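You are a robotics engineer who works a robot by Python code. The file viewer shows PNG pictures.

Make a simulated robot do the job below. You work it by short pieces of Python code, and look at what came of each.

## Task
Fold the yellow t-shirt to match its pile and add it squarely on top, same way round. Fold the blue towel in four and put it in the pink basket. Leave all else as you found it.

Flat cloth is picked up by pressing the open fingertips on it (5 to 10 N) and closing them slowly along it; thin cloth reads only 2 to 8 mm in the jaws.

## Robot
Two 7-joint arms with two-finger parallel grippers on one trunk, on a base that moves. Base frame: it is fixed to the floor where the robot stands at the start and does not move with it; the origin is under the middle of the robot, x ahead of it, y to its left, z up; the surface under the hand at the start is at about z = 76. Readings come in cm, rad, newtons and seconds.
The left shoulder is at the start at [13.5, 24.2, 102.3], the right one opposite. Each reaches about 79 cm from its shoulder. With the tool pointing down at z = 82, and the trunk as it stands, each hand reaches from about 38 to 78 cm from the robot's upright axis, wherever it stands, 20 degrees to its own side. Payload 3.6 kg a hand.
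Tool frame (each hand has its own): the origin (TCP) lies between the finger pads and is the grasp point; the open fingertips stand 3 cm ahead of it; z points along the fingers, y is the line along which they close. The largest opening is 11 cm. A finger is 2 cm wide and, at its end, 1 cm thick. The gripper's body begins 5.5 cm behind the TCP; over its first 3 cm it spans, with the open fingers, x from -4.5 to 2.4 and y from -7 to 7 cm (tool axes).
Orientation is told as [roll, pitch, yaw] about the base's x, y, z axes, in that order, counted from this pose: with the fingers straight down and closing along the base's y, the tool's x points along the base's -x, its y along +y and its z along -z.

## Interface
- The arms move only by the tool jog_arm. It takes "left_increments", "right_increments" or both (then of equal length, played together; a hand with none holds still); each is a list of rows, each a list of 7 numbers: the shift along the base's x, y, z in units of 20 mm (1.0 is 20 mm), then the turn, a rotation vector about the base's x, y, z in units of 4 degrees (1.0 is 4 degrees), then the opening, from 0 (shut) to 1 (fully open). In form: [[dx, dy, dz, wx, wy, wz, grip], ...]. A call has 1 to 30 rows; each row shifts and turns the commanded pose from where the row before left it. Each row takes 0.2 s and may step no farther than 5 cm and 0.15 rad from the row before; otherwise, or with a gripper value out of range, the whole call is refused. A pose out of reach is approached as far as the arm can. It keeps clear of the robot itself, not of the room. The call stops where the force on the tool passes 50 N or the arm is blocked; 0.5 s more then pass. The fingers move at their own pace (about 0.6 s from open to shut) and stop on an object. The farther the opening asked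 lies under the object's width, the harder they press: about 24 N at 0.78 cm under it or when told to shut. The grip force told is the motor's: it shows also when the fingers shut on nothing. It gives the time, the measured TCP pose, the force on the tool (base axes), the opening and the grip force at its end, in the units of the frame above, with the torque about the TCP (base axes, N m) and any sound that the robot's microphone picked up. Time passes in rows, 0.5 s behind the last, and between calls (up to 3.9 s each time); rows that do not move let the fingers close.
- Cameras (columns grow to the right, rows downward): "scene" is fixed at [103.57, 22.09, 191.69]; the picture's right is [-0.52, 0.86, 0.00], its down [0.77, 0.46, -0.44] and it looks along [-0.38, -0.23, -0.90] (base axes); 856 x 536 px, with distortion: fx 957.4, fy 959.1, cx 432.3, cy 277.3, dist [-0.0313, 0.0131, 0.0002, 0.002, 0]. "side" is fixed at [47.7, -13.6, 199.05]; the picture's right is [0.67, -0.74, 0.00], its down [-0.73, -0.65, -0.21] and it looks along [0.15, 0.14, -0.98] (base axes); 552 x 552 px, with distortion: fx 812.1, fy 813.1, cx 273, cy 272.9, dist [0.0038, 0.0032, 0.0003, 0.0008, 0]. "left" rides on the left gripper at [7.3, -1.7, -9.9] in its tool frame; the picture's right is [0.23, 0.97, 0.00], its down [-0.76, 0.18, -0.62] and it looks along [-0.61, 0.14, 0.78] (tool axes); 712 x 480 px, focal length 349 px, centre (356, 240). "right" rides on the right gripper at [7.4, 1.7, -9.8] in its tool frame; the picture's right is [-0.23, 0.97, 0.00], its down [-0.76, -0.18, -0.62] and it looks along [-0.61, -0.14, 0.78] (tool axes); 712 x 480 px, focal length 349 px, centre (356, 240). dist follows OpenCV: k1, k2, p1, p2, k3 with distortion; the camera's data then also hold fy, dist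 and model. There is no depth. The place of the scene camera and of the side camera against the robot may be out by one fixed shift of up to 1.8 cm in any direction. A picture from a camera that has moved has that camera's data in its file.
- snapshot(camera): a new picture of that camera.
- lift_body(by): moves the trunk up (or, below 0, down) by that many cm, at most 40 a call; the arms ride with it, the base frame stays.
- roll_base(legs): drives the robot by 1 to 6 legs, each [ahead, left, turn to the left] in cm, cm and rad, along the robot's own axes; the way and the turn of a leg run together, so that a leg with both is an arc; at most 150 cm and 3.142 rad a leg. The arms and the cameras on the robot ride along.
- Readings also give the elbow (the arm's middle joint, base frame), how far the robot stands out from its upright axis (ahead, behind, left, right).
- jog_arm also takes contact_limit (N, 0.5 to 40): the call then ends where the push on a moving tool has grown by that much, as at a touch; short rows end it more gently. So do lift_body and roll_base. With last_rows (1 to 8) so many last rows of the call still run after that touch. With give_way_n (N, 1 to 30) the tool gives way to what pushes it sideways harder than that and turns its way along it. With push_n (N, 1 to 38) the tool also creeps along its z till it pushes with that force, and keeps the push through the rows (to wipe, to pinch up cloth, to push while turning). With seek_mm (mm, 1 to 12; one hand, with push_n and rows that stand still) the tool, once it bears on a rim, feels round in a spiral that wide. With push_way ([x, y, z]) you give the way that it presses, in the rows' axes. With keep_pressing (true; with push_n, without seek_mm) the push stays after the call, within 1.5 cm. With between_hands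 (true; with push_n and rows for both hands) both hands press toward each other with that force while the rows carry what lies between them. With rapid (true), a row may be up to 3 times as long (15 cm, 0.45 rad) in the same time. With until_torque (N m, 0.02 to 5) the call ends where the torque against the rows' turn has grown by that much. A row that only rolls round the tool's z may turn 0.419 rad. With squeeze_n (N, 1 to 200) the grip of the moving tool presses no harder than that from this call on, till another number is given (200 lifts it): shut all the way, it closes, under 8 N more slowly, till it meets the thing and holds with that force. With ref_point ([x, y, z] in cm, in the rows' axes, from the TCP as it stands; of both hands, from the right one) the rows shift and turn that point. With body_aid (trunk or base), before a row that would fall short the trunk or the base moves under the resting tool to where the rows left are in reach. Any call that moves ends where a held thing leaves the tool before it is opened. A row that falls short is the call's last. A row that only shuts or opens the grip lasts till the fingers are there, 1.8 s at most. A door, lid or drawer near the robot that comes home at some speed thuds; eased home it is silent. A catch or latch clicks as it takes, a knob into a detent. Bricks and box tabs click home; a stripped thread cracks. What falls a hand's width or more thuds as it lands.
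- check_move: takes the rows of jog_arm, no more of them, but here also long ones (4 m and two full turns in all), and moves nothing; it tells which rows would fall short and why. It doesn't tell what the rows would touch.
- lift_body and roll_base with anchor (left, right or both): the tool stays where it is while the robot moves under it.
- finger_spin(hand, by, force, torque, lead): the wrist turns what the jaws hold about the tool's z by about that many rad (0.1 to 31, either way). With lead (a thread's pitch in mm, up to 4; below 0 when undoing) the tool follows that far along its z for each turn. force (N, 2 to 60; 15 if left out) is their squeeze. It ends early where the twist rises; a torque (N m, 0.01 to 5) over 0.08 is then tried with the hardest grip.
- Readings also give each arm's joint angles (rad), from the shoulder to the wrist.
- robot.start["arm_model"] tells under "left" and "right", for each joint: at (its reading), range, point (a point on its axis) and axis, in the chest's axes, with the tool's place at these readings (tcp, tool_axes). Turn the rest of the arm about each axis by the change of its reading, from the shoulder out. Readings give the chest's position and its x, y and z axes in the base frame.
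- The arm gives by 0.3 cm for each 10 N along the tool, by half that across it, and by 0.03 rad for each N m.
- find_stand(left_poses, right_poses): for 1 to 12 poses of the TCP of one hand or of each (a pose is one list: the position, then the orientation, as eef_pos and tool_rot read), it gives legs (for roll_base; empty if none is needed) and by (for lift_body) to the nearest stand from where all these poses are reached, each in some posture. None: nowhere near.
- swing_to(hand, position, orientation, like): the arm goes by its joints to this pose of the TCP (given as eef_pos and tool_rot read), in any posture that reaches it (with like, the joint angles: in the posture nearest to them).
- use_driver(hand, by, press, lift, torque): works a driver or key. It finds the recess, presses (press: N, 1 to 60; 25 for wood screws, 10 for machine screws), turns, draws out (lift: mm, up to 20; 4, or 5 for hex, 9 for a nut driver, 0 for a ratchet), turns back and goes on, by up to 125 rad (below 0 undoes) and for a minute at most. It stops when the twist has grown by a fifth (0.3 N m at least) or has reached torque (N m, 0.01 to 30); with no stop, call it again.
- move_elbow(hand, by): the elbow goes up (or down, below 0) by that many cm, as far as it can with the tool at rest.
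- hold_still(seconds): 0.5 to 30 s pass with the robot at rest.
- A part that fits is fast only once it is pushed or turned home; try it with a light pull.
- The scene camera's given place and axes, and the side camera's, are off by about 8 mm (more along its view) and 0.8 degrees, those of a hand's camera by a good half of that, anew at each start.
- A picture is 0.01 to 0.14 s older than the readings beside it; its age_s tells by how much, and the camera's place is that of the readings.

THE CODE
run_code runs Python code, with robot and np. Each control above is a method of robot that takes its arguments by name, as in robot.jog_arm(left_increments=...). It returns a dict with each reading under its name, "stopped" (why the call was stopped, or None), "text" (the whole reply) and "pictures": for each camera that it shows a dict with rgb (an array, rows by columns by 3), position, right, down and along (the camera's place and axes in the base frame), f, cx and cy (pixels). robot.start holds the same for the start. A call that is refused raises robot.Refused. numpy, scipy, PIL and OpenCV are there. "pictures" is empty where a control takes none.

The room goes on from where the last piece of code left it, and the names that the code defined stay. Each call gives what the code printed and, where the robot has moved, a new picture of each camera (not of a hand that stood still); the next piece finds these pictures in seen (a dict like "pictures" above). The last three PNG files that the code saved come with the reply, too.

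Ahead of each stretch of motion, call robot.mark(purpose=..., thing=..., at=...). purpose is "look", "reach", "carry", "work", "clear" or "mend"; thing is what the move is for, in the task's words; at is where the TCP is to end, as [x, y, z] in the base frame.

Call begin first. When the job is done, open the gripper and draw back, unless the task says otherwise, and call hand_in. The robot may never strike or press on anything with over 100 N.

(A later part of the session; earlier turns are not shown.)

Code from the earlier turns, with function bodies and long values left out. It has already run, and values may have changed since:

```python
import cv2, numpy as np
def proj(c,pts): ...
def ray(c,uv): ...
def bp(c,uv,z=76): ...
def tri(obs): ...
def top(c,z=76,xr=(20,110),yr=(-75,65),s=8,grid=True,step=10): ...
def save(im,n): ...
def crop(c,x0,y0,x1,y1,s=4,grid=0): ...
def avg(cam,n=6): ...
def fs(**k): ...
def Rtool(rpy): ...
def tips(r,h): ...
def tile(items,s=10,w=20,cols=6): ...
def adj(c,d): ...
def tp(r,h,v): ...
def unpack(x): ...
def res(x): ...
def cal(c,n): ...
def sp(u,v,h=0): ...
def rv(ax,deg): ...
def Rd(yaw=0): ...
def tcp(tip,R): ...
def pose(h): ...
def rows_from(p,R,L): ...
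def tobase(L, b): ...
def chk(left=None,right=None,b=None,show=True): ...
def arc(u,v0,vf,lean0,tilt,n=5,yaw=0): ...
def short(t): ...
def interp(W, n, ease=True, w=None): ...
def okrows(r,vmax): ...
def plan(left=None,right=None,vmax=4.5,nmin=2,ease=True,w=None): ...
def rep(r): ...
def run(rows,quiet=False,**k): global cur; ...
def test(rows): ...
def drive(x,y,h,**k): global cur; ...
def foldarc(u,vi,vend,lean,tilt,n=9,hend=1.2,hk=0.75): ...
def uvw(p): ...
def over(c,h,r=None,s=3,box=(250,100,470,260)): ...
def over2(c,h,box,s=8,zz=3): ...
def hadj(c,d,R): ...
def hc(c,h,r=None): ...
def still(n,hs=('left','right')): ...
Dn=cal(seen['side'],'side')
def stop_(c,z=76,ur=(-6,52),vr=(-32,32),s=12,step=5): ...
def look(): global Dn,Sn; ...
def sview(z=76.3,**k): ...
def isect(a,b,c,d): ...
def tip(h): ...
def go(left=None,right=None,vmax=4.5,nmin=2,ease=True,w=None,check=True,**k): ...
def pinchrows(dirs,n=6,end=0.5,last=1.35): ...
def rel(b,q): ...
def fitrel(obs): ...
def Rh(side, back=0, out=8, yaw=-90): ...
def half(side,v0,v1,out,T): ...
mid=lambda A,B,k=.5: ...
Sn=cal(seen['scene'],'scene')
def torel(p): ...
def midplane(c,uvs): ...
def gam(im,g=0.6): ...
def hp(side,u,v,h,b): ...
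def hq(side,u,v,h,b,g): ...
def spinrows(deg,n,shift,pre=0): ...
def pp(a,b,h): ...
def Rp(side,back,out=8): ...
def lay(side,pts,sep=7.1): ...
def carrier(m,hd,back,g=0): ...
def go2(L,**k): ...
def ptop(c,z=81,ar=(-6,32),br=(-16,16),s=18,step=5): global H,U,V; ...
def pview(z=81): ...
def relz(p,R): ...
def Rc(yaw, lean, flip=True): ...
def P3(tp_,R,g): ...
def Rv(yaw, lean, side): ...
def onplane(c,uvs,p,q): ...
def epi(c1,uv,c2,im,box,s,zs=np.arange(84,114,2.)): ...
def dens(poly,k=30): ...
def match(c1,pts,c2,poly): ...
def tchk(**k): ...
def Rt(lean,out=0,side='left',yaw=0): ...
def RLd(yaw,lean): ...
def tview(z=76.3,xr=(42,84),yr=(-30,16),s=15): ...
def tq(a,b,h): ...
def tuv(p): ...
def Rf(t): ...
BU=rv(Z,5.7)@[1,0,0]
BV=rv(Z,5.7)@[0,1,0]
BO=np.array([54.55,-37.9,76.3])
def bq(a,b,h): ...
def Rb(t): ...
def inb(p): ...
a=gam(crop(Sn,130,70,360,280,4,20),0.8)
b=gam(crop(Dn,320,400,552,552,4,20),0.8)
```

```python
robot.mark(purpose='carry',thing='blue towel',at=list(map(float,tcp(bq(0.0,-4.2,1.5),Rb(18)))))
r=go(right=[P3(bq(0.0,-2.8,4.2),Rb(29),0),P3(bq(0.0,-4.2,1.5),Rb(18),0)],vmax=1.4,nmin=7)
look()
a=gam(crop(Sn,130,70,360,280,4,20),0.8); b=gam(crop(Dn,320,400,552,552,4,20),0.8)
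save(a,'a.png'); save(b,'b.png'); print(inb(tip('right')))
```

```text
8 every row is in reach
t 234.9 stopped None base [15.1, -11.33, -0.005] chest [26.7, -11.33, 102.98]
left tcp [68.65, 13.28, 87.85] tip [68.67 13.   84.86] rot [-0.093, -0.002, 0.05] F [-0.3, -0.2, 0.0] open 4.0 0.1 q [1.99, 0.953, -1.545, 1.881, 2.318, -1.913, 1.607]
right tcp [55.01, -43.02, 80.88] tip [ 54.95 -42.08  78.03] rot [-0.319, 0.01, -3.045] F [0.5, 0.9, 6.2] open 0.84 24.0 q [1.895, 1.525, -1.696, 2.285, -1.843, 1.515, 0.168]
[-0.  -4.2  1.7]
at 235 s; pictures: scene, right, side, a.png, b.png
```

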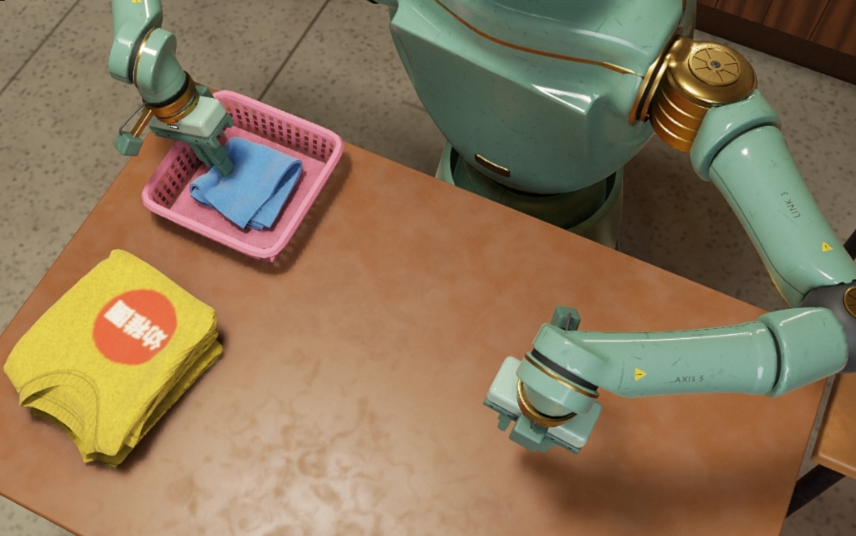

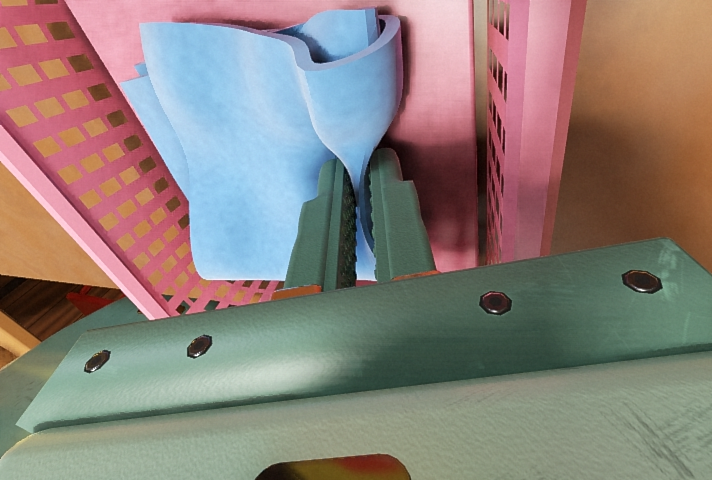

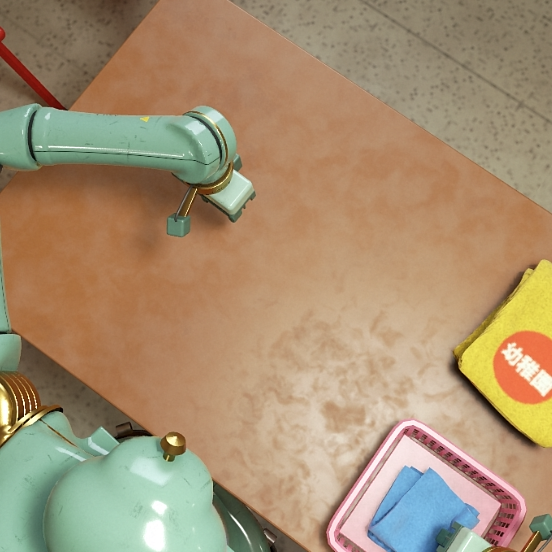

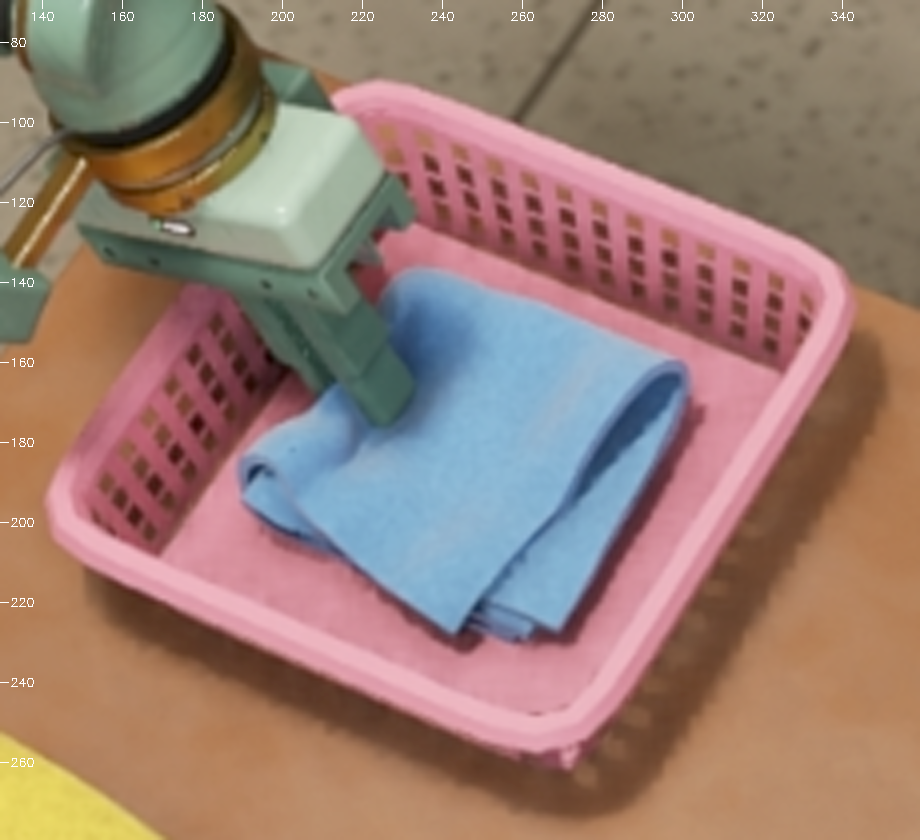

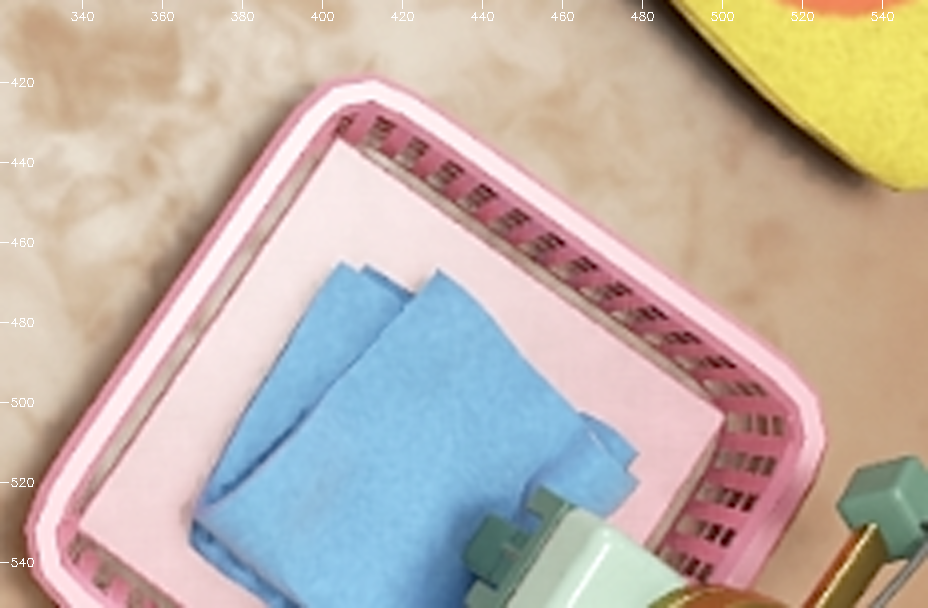

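```python
Rr=hc(avg('right',4),'right')
save(cv2.resize(gam(Rr['rgb'][0:330,80:560],1.5),None,fx=2.4,fy=2.4,interpolation=cv2.INTER_CUBIC),'r.png')
for nm,s,d,rr in (('top far',(243,227),(429,467),(141,23)),('2nd',(269,226),(405,465),(122,82)),('3rd',(262,227),(410,466),(135,66)),('near loop',(301,164),(368,530),(200,278)),('spine far',(190,187),(478,520),(398,22))):
    p,e=tri([(Sn,s),(Dn,d),(Rr,rr)]); print(nm,p.round(1),inb(p),np.round(e,2))
a=top(Sn,77.5,(43,66),(-50,-26),30,step=2); b=top(Dn,77.5,(43,66),(-50,-26),30,step=2)
save(np.hstack([a,b]),'a.png')
```

```text
top far [ 60.8 -34.1  78. ] [6.5 3.1 1.7] [0.13 0.06 0.18]
2nd [ 58.7 -31.3  77.7] [4.8 6.1 1.4] [0.12 0.09 0.16]
3rd [ 59.2 -32.1  77.4] [5.2 5.3 1.1] [0.1  0.13 0.21]
near loop [ 48.6 -32.4  79.8] [-5.3  6.   3.5] [0.4  0.64 0.36]
spine far [ 59.7 -43.9  78.4] [ 4.6 -6.5  2.1] [0.33 0.18 0.5 ]
at 235 s; pictures: r.png, a.png
```

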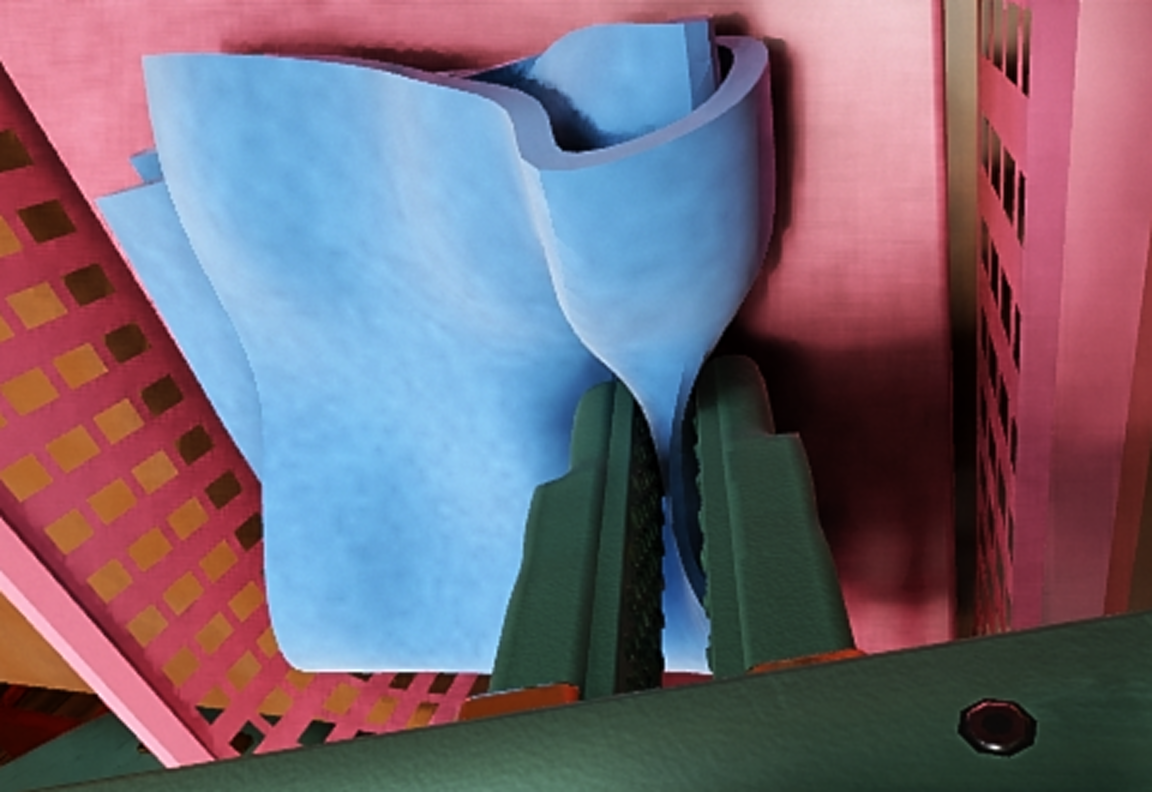

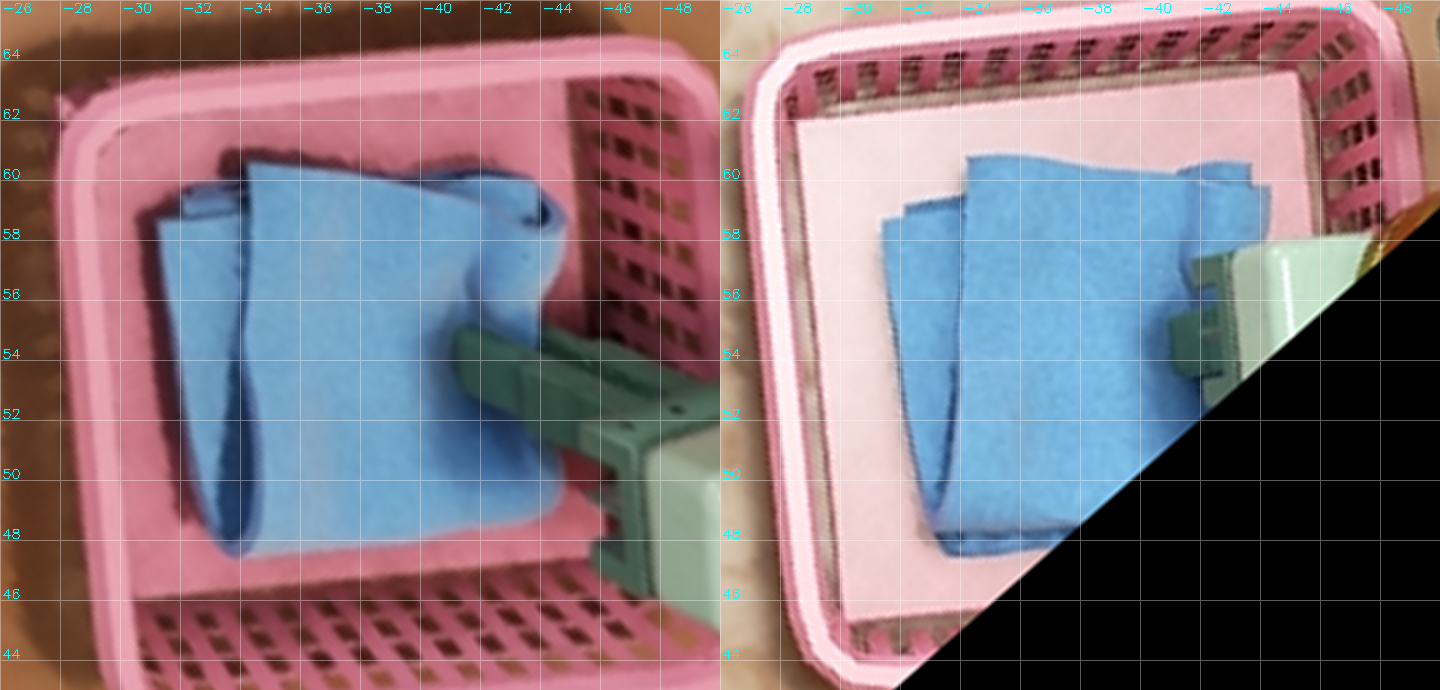

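```python
robot.mark(purpose='work',thing='blue towel',at=list(map(float,tcp(bq(0.0,-2.4,1.75),Rb(12)))))
r=go(right=[P3(bq(0.0,-3.5,1.85),Rb(16),0),P3(bq(0.0,-2.4,1.75),Rb(12),0)],vmax=0.7,nmin=5)
look()
Rr=hc(avg('right',4),'right')
save(cv2.resize(gam(Rr['rgb'][0:330,80:560],1.5),None,fx=2.4,fy=2.4,interpolation=cv2.INTER_CUBIC),'r.png')
a=top(Sn,77.5,(43,66),(-50,-26),30,step=2); b=top(Dn,77.5,(43,66),(-50,-26),30,step=2)
save(np.hstack([a,b]),'a.png'); print(inb(tip('right')))
```

```text
5 every row is in reach
t 236.3 stopped None base [15.1, -11.33, -0.005] chest [26.71, -11.34, 102.95]
left tcp [68.64, 13.27, 87.86] tip [68.66 13.   84.87] rot [-0.091, -0.002, 0.05] F [-0.3, -0.2, 0.0] open 4.0 0.1 q [1.991, 0.953, -1.545, 1.881, 2.32, -1.915, 1.609]
right tcp [54.86, -40.93, 80.9] tip [ 54.78 -40.31  77.97] rot [-0.21, -0.007, -3.04] F [-0.3, -1.2, 6.1] open 0.82 23.1 q [2.002, 1.421, -1.791, 2.349, -1.962, 1.585, 0.33]
[-0.  -2.4  1.7]
at 236 s; pictures: scene, right, side, r.png, a.png
```

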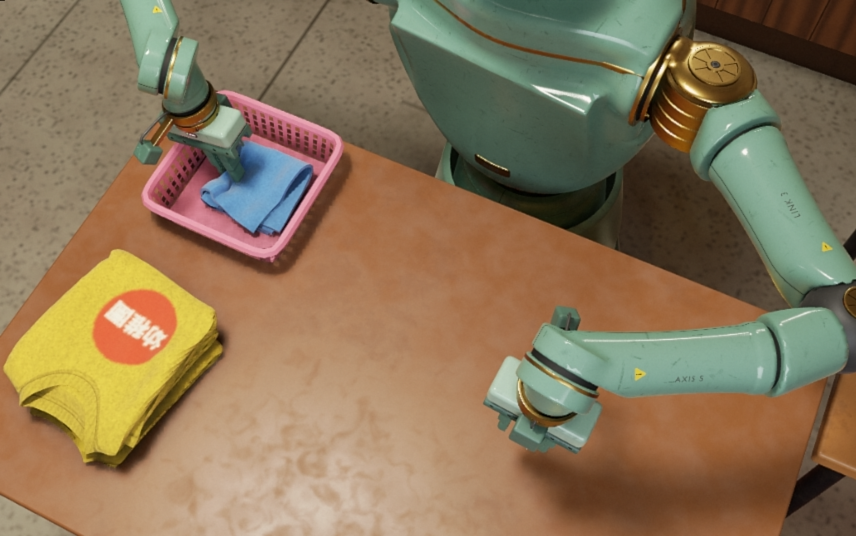

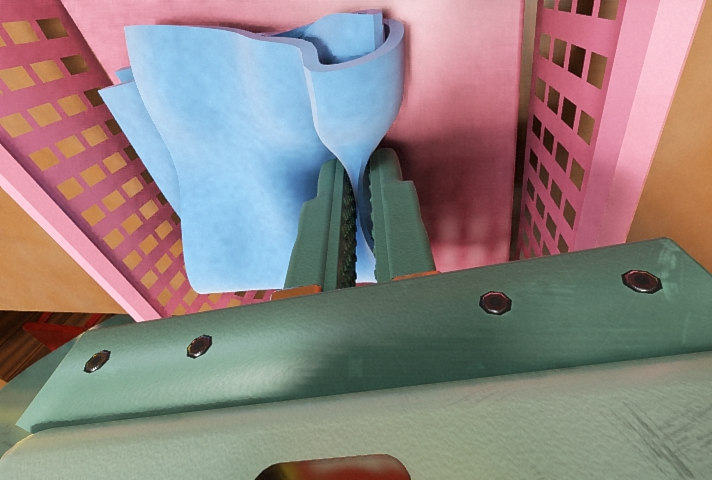

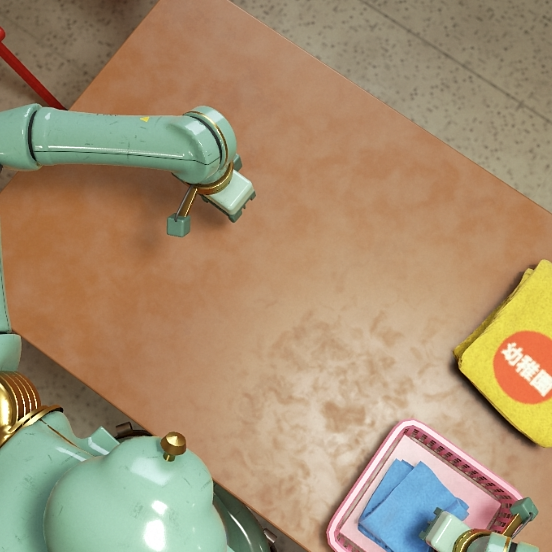

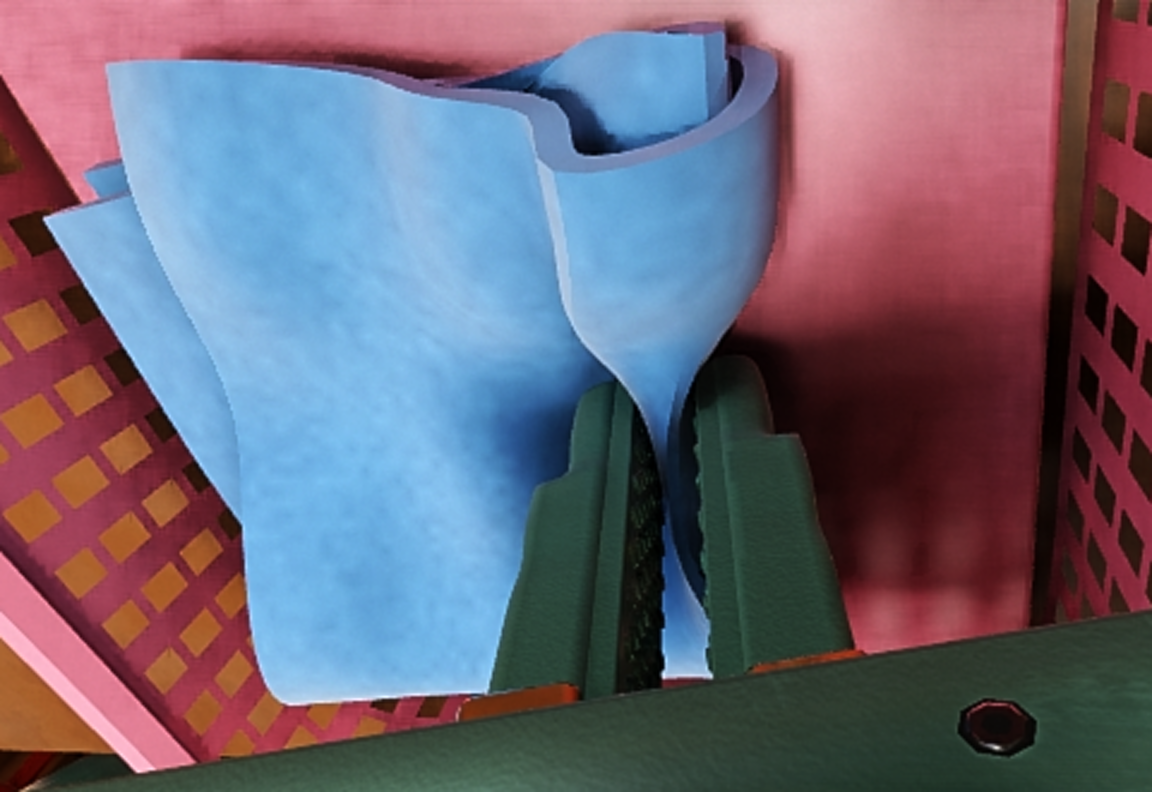

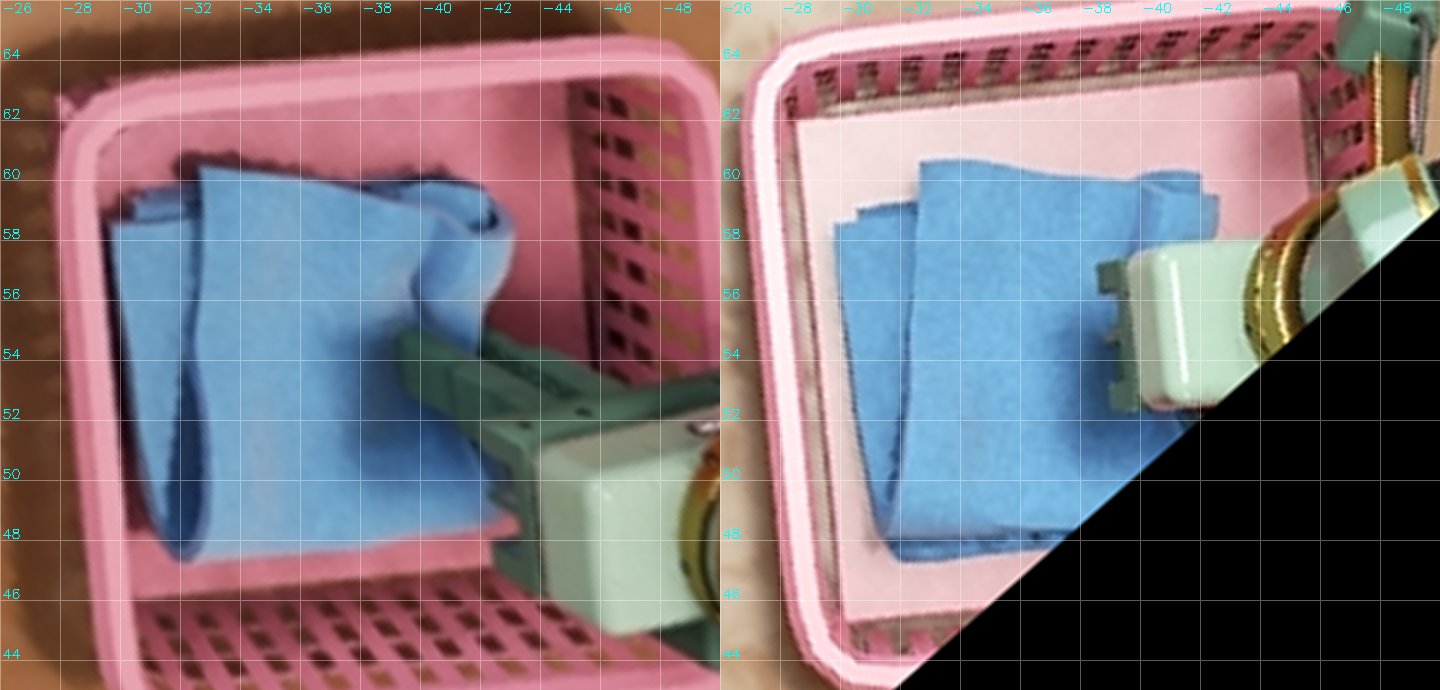

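```python
robot.mark(purpose='clear',thing='blue towel',at=list(map(float,tcp(bq(0.0,-1.3,2.2),Rb(10)))))
r=go(right=[P3(bq(0.0,-2.4,1.95),Rb(12),1.2),P3(bq(0.0,-1.9,2.1),Rb(11),2.3),P3(bq(0.0,-1.3,2.2),Rb(10),3.4)],vmax=0.7,nmin=5,squeeze_n=200)
look()
Rr=hc(avg('right',4),'right')
save(cv2.resize(gam(Rr['rgb'][0:330,80:560],1.5),None,fx=2.4,fy=2.4,interpolation=cv2.INTER_CUBIC),'r.png')
a=top(Sn,77.5,(43,66),(-50,-26),30,step=2); b=top(Dn,77.5,(43,66),(-50,-26),30,step=2)
save(np.hstack([a,b]),'a.png'); print(inb(tip('right')))
```

```text
5 every row is in reach
t 237.8 stopped None base [15.1, -11.33, -0.005] chest [26.73, -11.34, 102.95]
left tcp [68.66, 13.27, 87.86] tip [68.68 13.   84.87] rot [-0.091, -0.002, 0.05] F [-0.3, -0.2, -0.1] open 4.0 0.1 q [1.991, 0.953, -1.545, 1.881, 2.32, -1.915, 1.609]
right tcp [54.68, -39.69, 81.29] tip [ 54.64 -39.18  78.33] rot [-0.173, 0.003, -3.042] F [-0.2, 0.2, 0.6] open 3.4 0.2 q [2.007, 1.377, -1.78, 2.389, -2.005, 1.611, 0.412]
[-0.  -1.3  2. ]
at 238 s; pictures: scene, right, side, r.png, a.png
```

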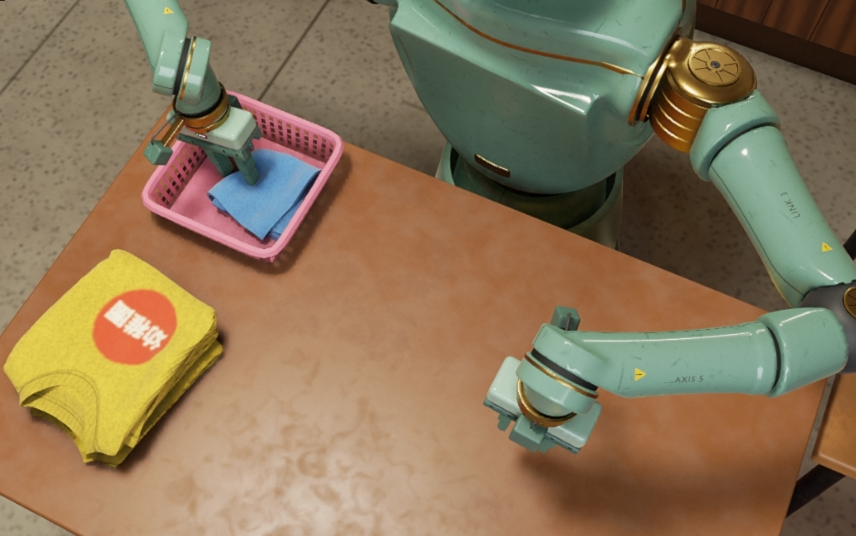

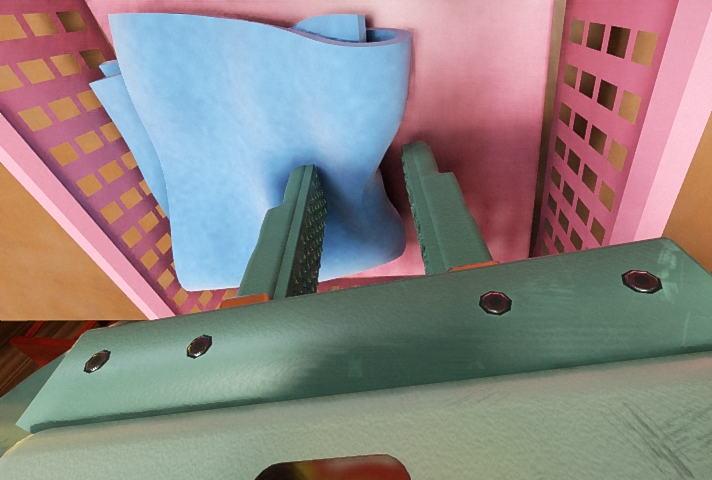

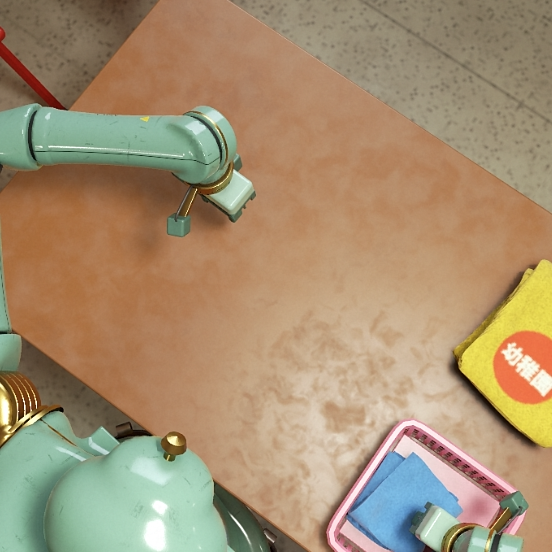

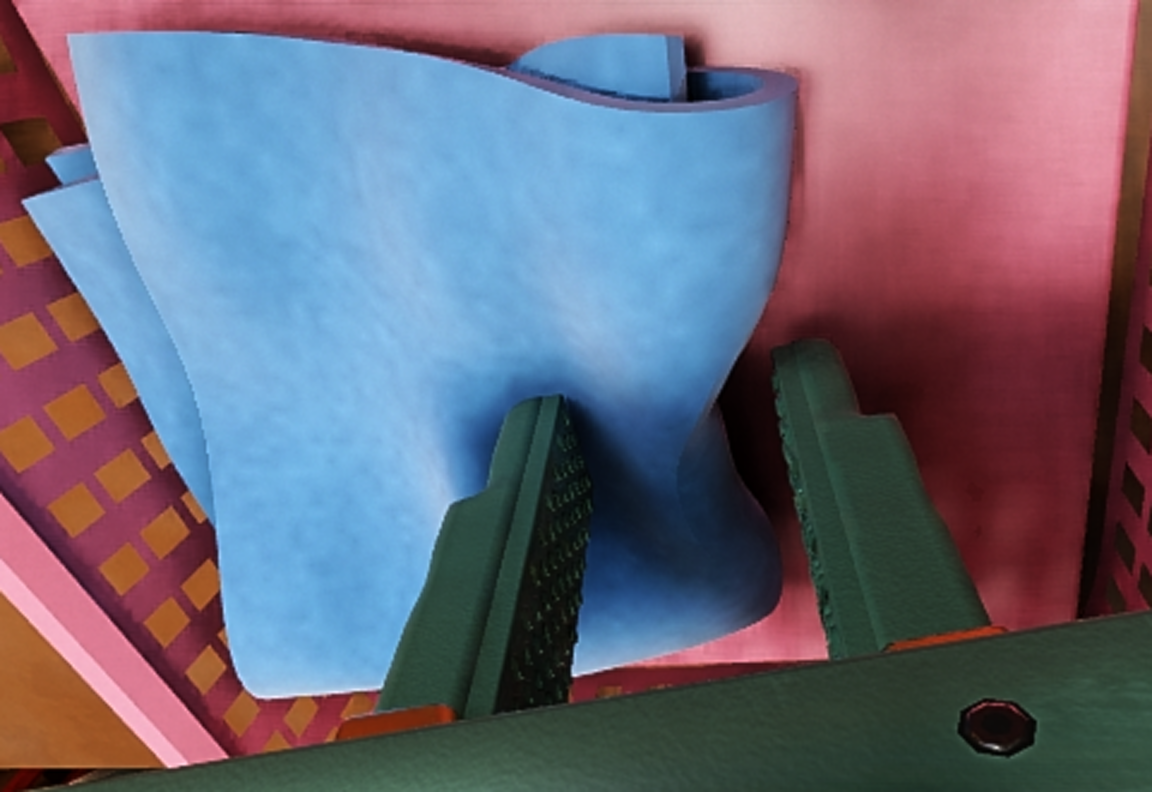

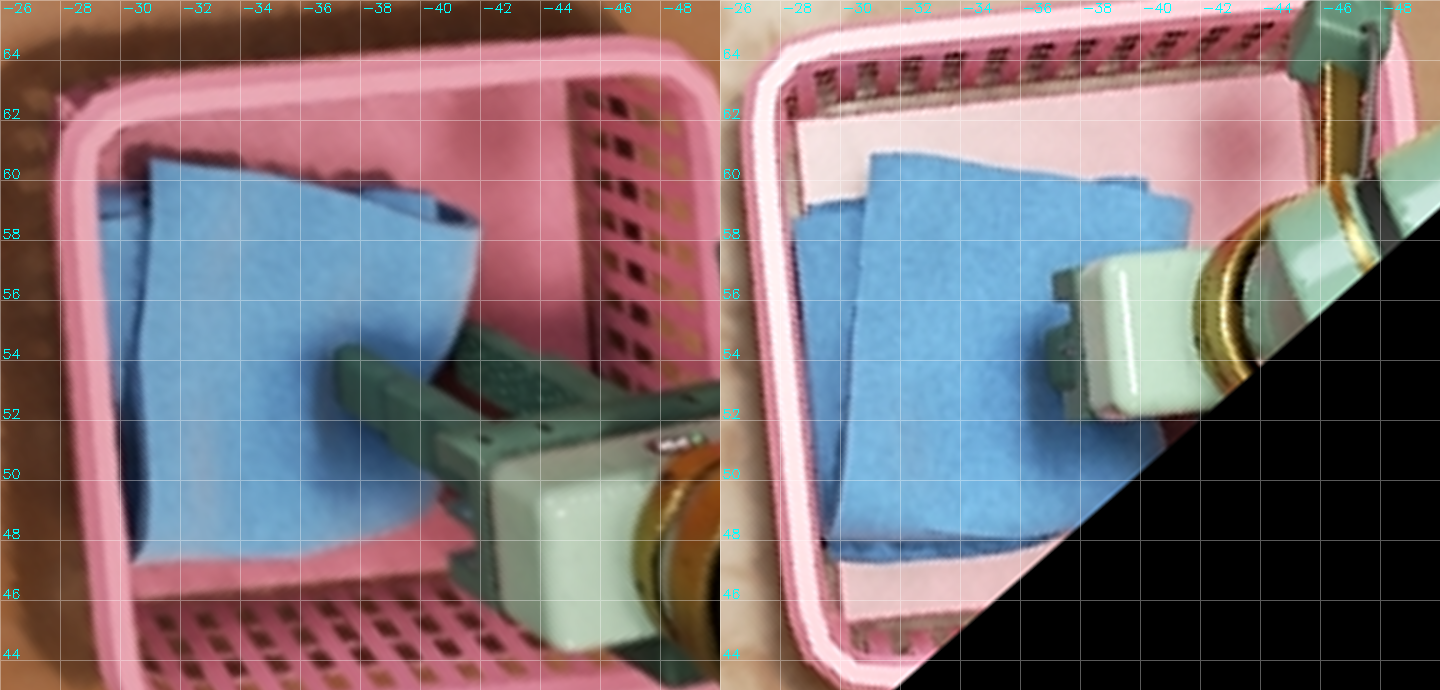

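```python
robot.mark(purpose='work',thing='blue towel',at=list(map(float,tcp(bq(-0.5,0.1,2.45),Rb(10)))))
r=go(right=[P3(bq(-0.5,0.1,2.45),Rb(10),3.4)],vmax=0.5,nmin=4)
look()
Rr=hc(avg('right',4),'right')
save(cv2.resize(gam(Rr['rgb'][0:330,60:540],1.5),None,fx=2.4,fy=2.4,interpolation=cv2.INTER_CUBIC),'r.png')
a=top(Sn,77.5,(43,66),(-50,-26),30,step=2); b=top(Dn,77.5,(43,66),(-50,-26),30,step=2)
save(np.hstack([a,b]),'a.png'); print(inb(tip('right')))
```

```text
5 every row is in reach
t 239.1 stopped None base [15.1, -11.33, -0.005] chest [26.73, -11.34, 102.95]
left tcp [68.66, 13.27, 87.86] tip [68.68 13.   84.87] rot [-0.091, -0.002, 0.05] F [-0.3, -0.2, -0.1] open 4.0 0.0 q [1.991, 0.953, -1.545, 1.881, 2.32, -1.915, 1.609]
right tcp [54.15, -38.33, 81.73] tip [ 54.09 -37.83  78.77] rot [-0.169, -0.005, -3.042] F [-0.2, 0.4, 0.0] open 3.4 0.0 q [2.009, 1.34, -1.765, 2.417, -2.004, 1.623, 0.473]
[-0.5  0.1  2.5]
at 239 s; pictures: scene, right, side, r.png, a.png
```

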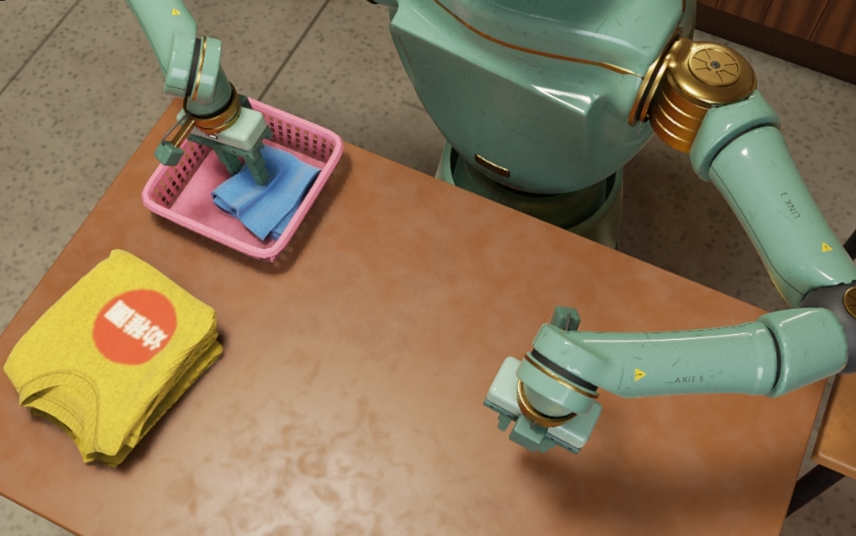

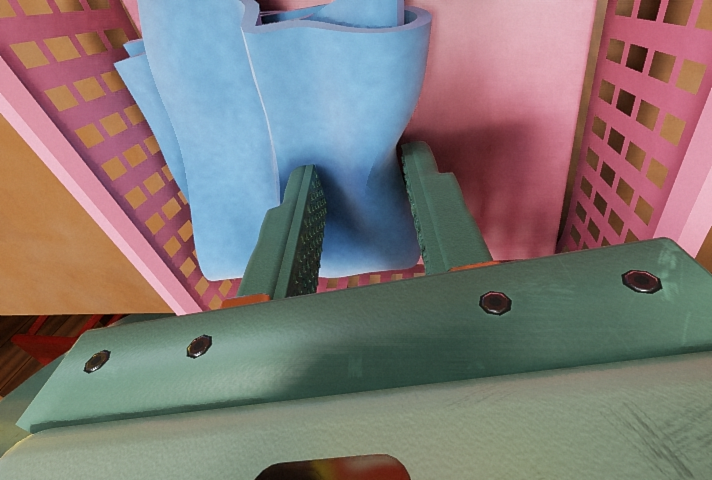

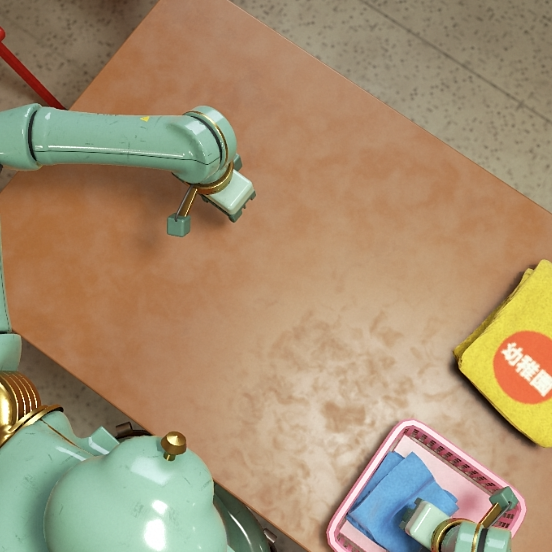

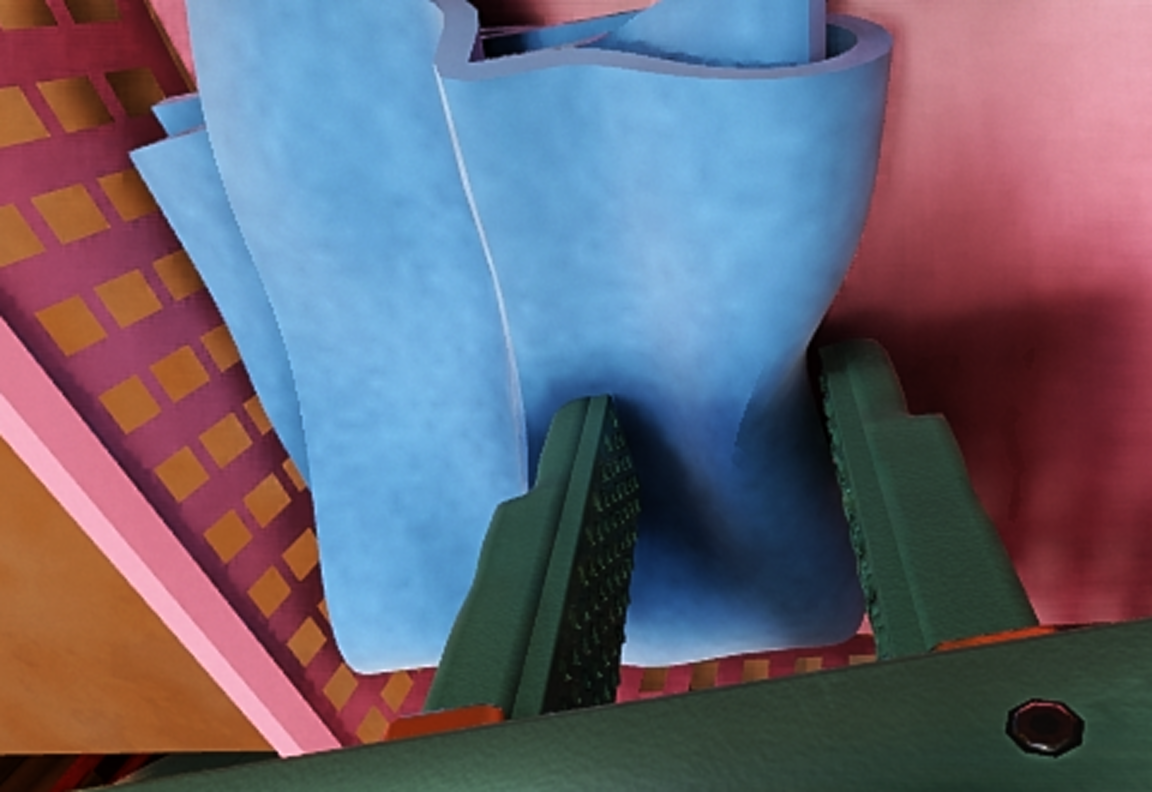

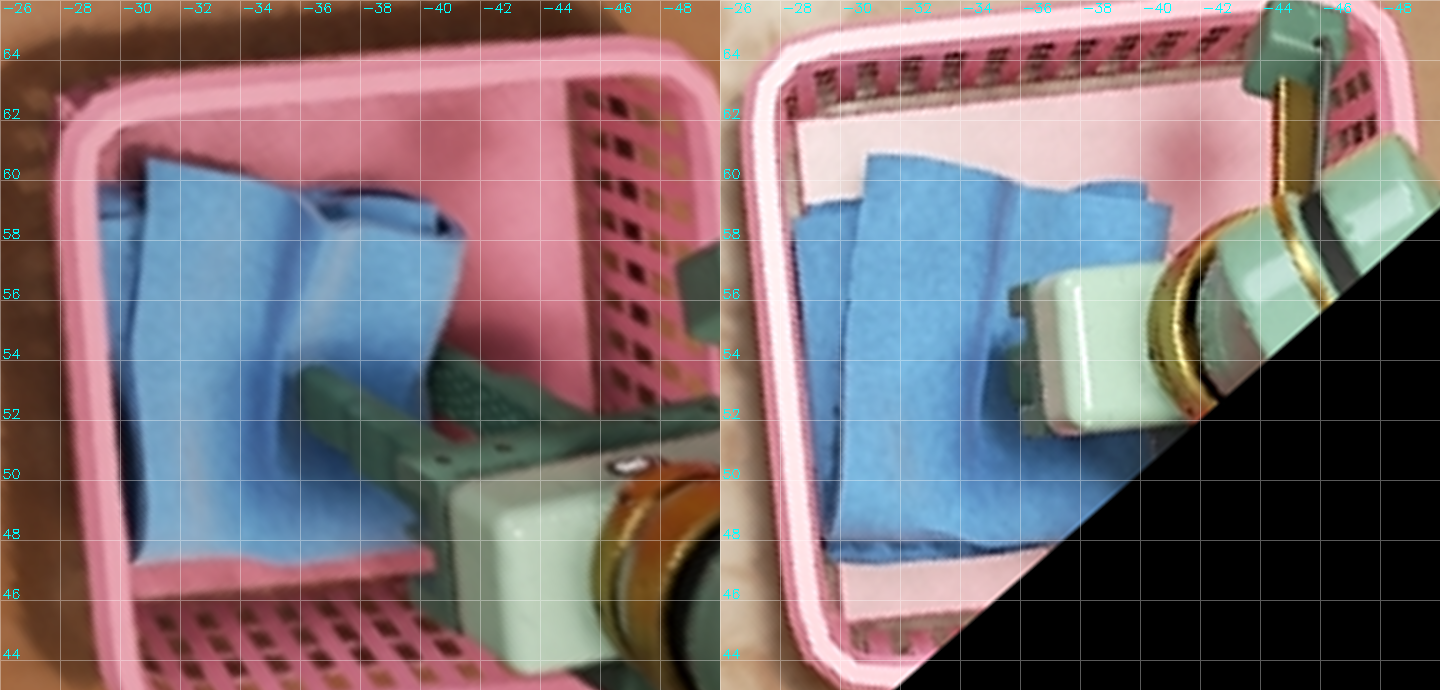

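```python
robot.mark(purpose='work',thing='blue towel',at=list(map(float,tcp(bq(-2.0,0.1,2.4),Rb(8)))))
r=go(right=[P3(bq(-2.0,0.1,2.4),Rb(8),4.2)],vmax=0.5,nmin=4)
def views():
    global Rr
    look()
    Rr=hc(avg('right',4),'right')
    save(cv2.resize(gam(Rr['rgb'][0:330,60:540],1.5),None,fx=2.4,fy=2.4,interpolation=cv2.INTER_CUBIC),'r.png')
    a=top(Sn,77.5,(43,66),(-50,-26),30,step=2); b=top(Dn,77.5,(43,66),(-50,-26),30,step=2)
    save(np.hstack([a,b]),'a.png'); print(inb(tip('right')))
views()
```

```text
5 every row is in reach
t 240.3 stopped None base [15.1, -11.33, -0.005] chest [26.73, -11.34, 102.95]
left tcp [68.66, 13.27, 87.85] tip [68.68 12.99 84.86] rot [-0.093, -0.002, 0.05] F [-0.2, -0.2, -0.1] open 4.0 0.1 q [1.991, 0.953, -1.545, 1.881, 2.32, -1.915, 1.609]
right tcp [52.53, -38.46, 81.65] tip [ 52.51 -38.03  78.68] rot [-0.143, 0.007, -3.042] F [0.3, 0.8, 0.2] open 4.11 0.1 q [2.007, 1.372, -1.768, 2.489, -2.053, 1.644, 0.508]
[-2.   0.1  2.4]
at 240 s; pictures: scene, right, side, r.png, a.png
```

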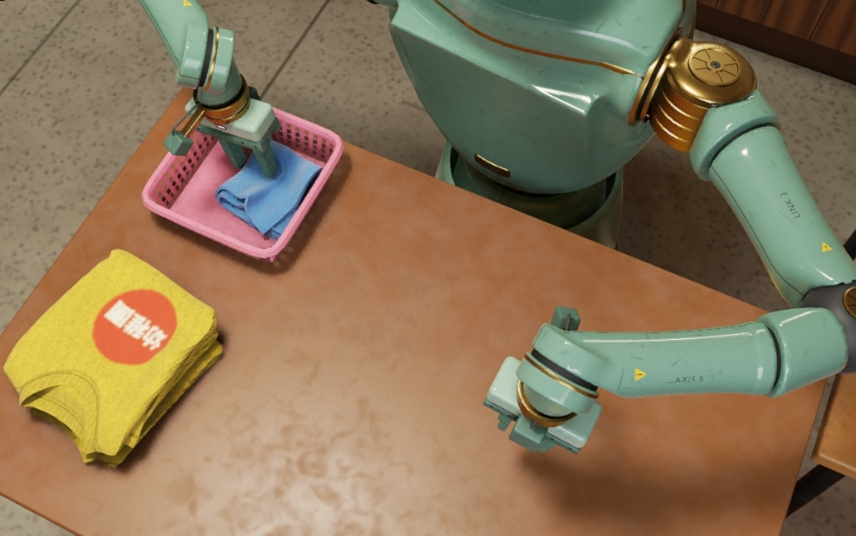

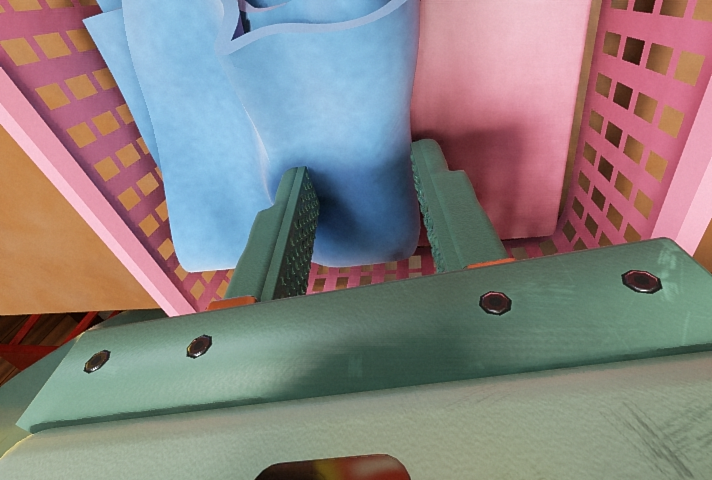

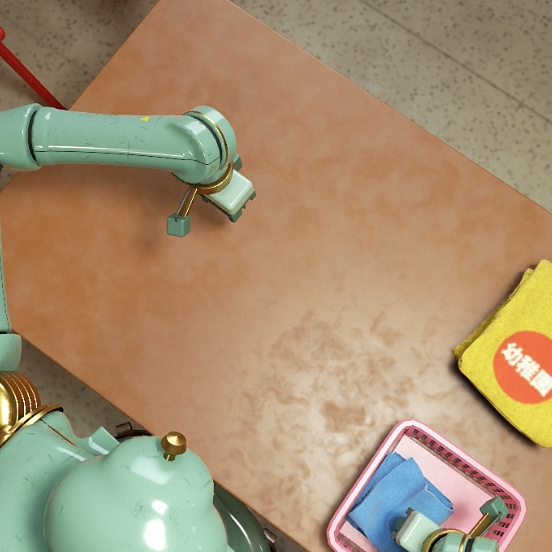

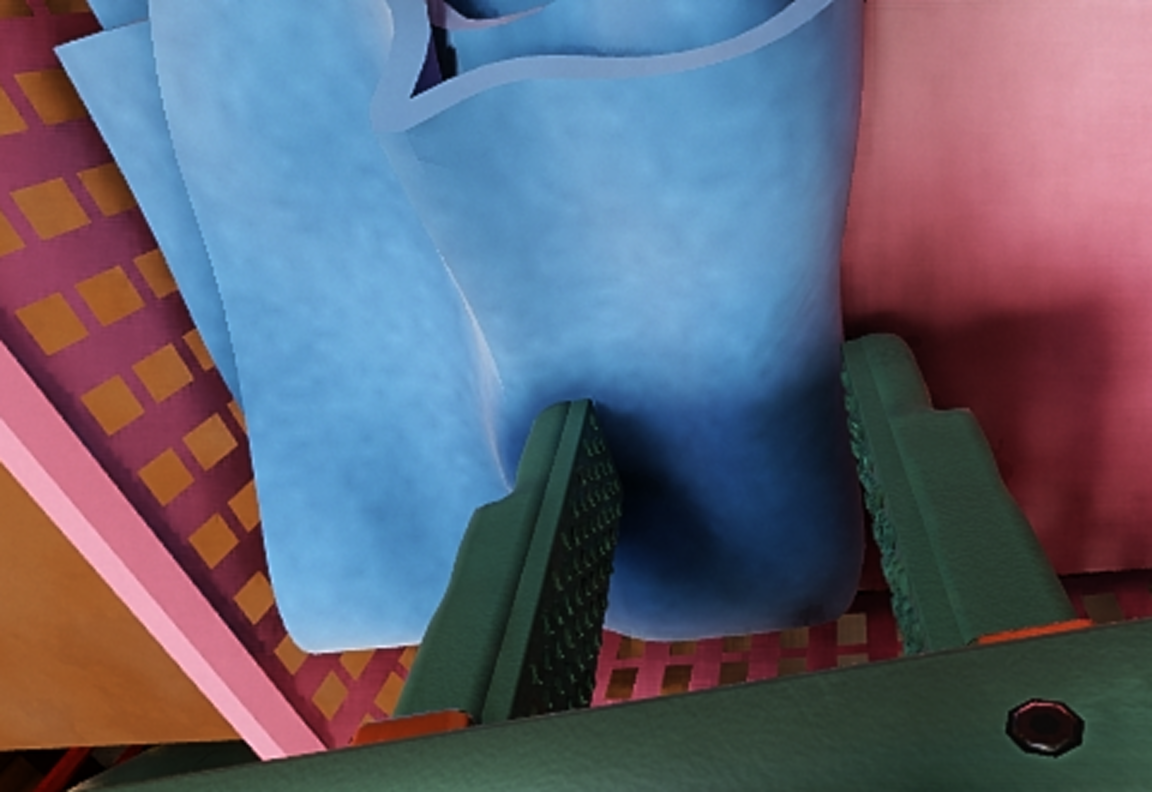

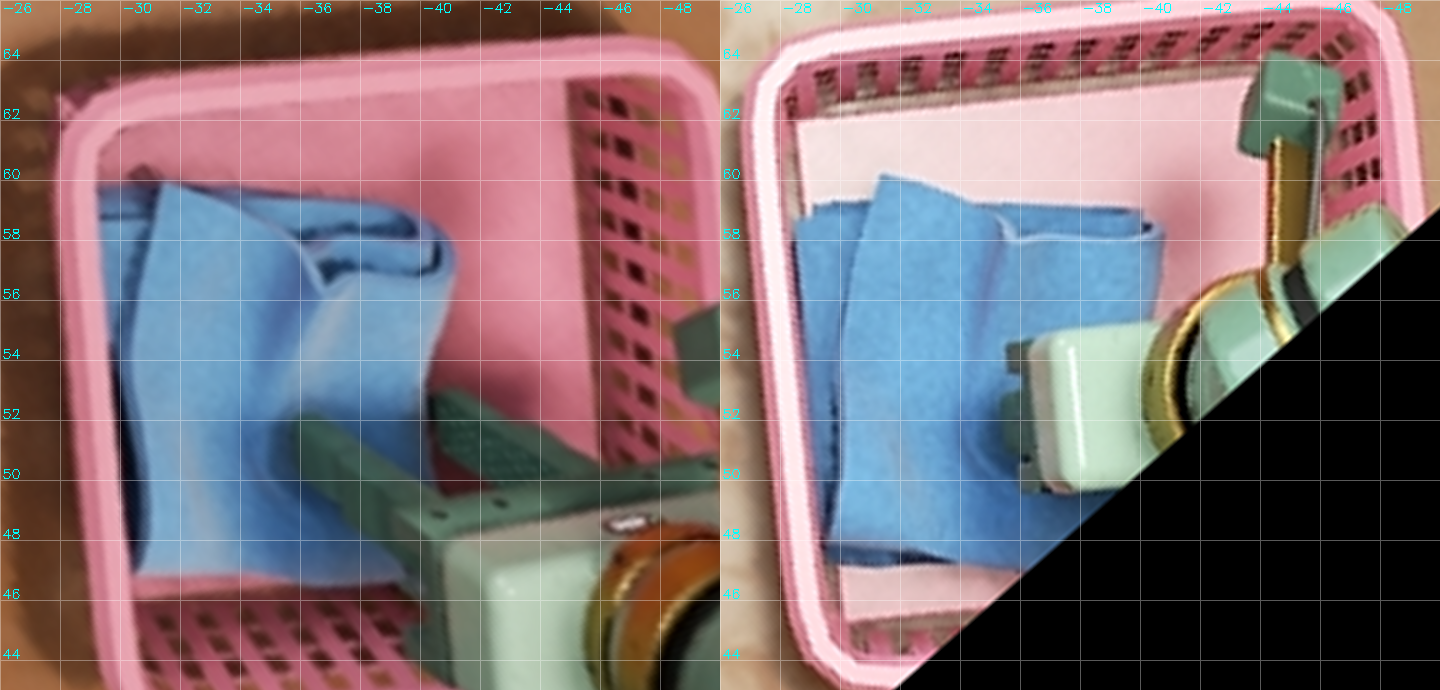

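```python
robot.mark(purpose='clear',thing='blue towel',at=list(map(float,tcp(bq(1.5,-0.5,6.0),Rb(12)))))
r=go(right=[P3(bq(-1.8,0.1,4.2),Rb(9),4.2),P3(bq(1.5,-0.5,6.0),Rb(12),4.2)],vmax=1.5,nmin=5)
views()
```

```text
6 every row is in reach
t 241.9 stopped None base [15.1, -11.33, -0.005] chest [26.73, -11.34, 102.95]
left tcp [68.66, 13.27, 87.85] tip [68.68 13.   84.86] rot [-0.091, -0.002, 0.05] F [-0.2, -0.3, -0.1] open 4.0 0.1 q [1.991, 0.953, -1.545, 1.881, 2.32, -1.915, 1.609]
right tcp [56.17, -38.76, 85.29] tip [ 56.11 -38.16  82.35] rot [-0.204, 0.0, -3.04] F [-0.4, 0.7, 0.2] open 4.11 0.0 q [2.056, 1.332, -1.682, 2.335, -1.902, 1.7, 0.368]
[ 1.5 -0.4  6.1]
at 242 s; pictures: scene, right, side, r.png, a.png
```

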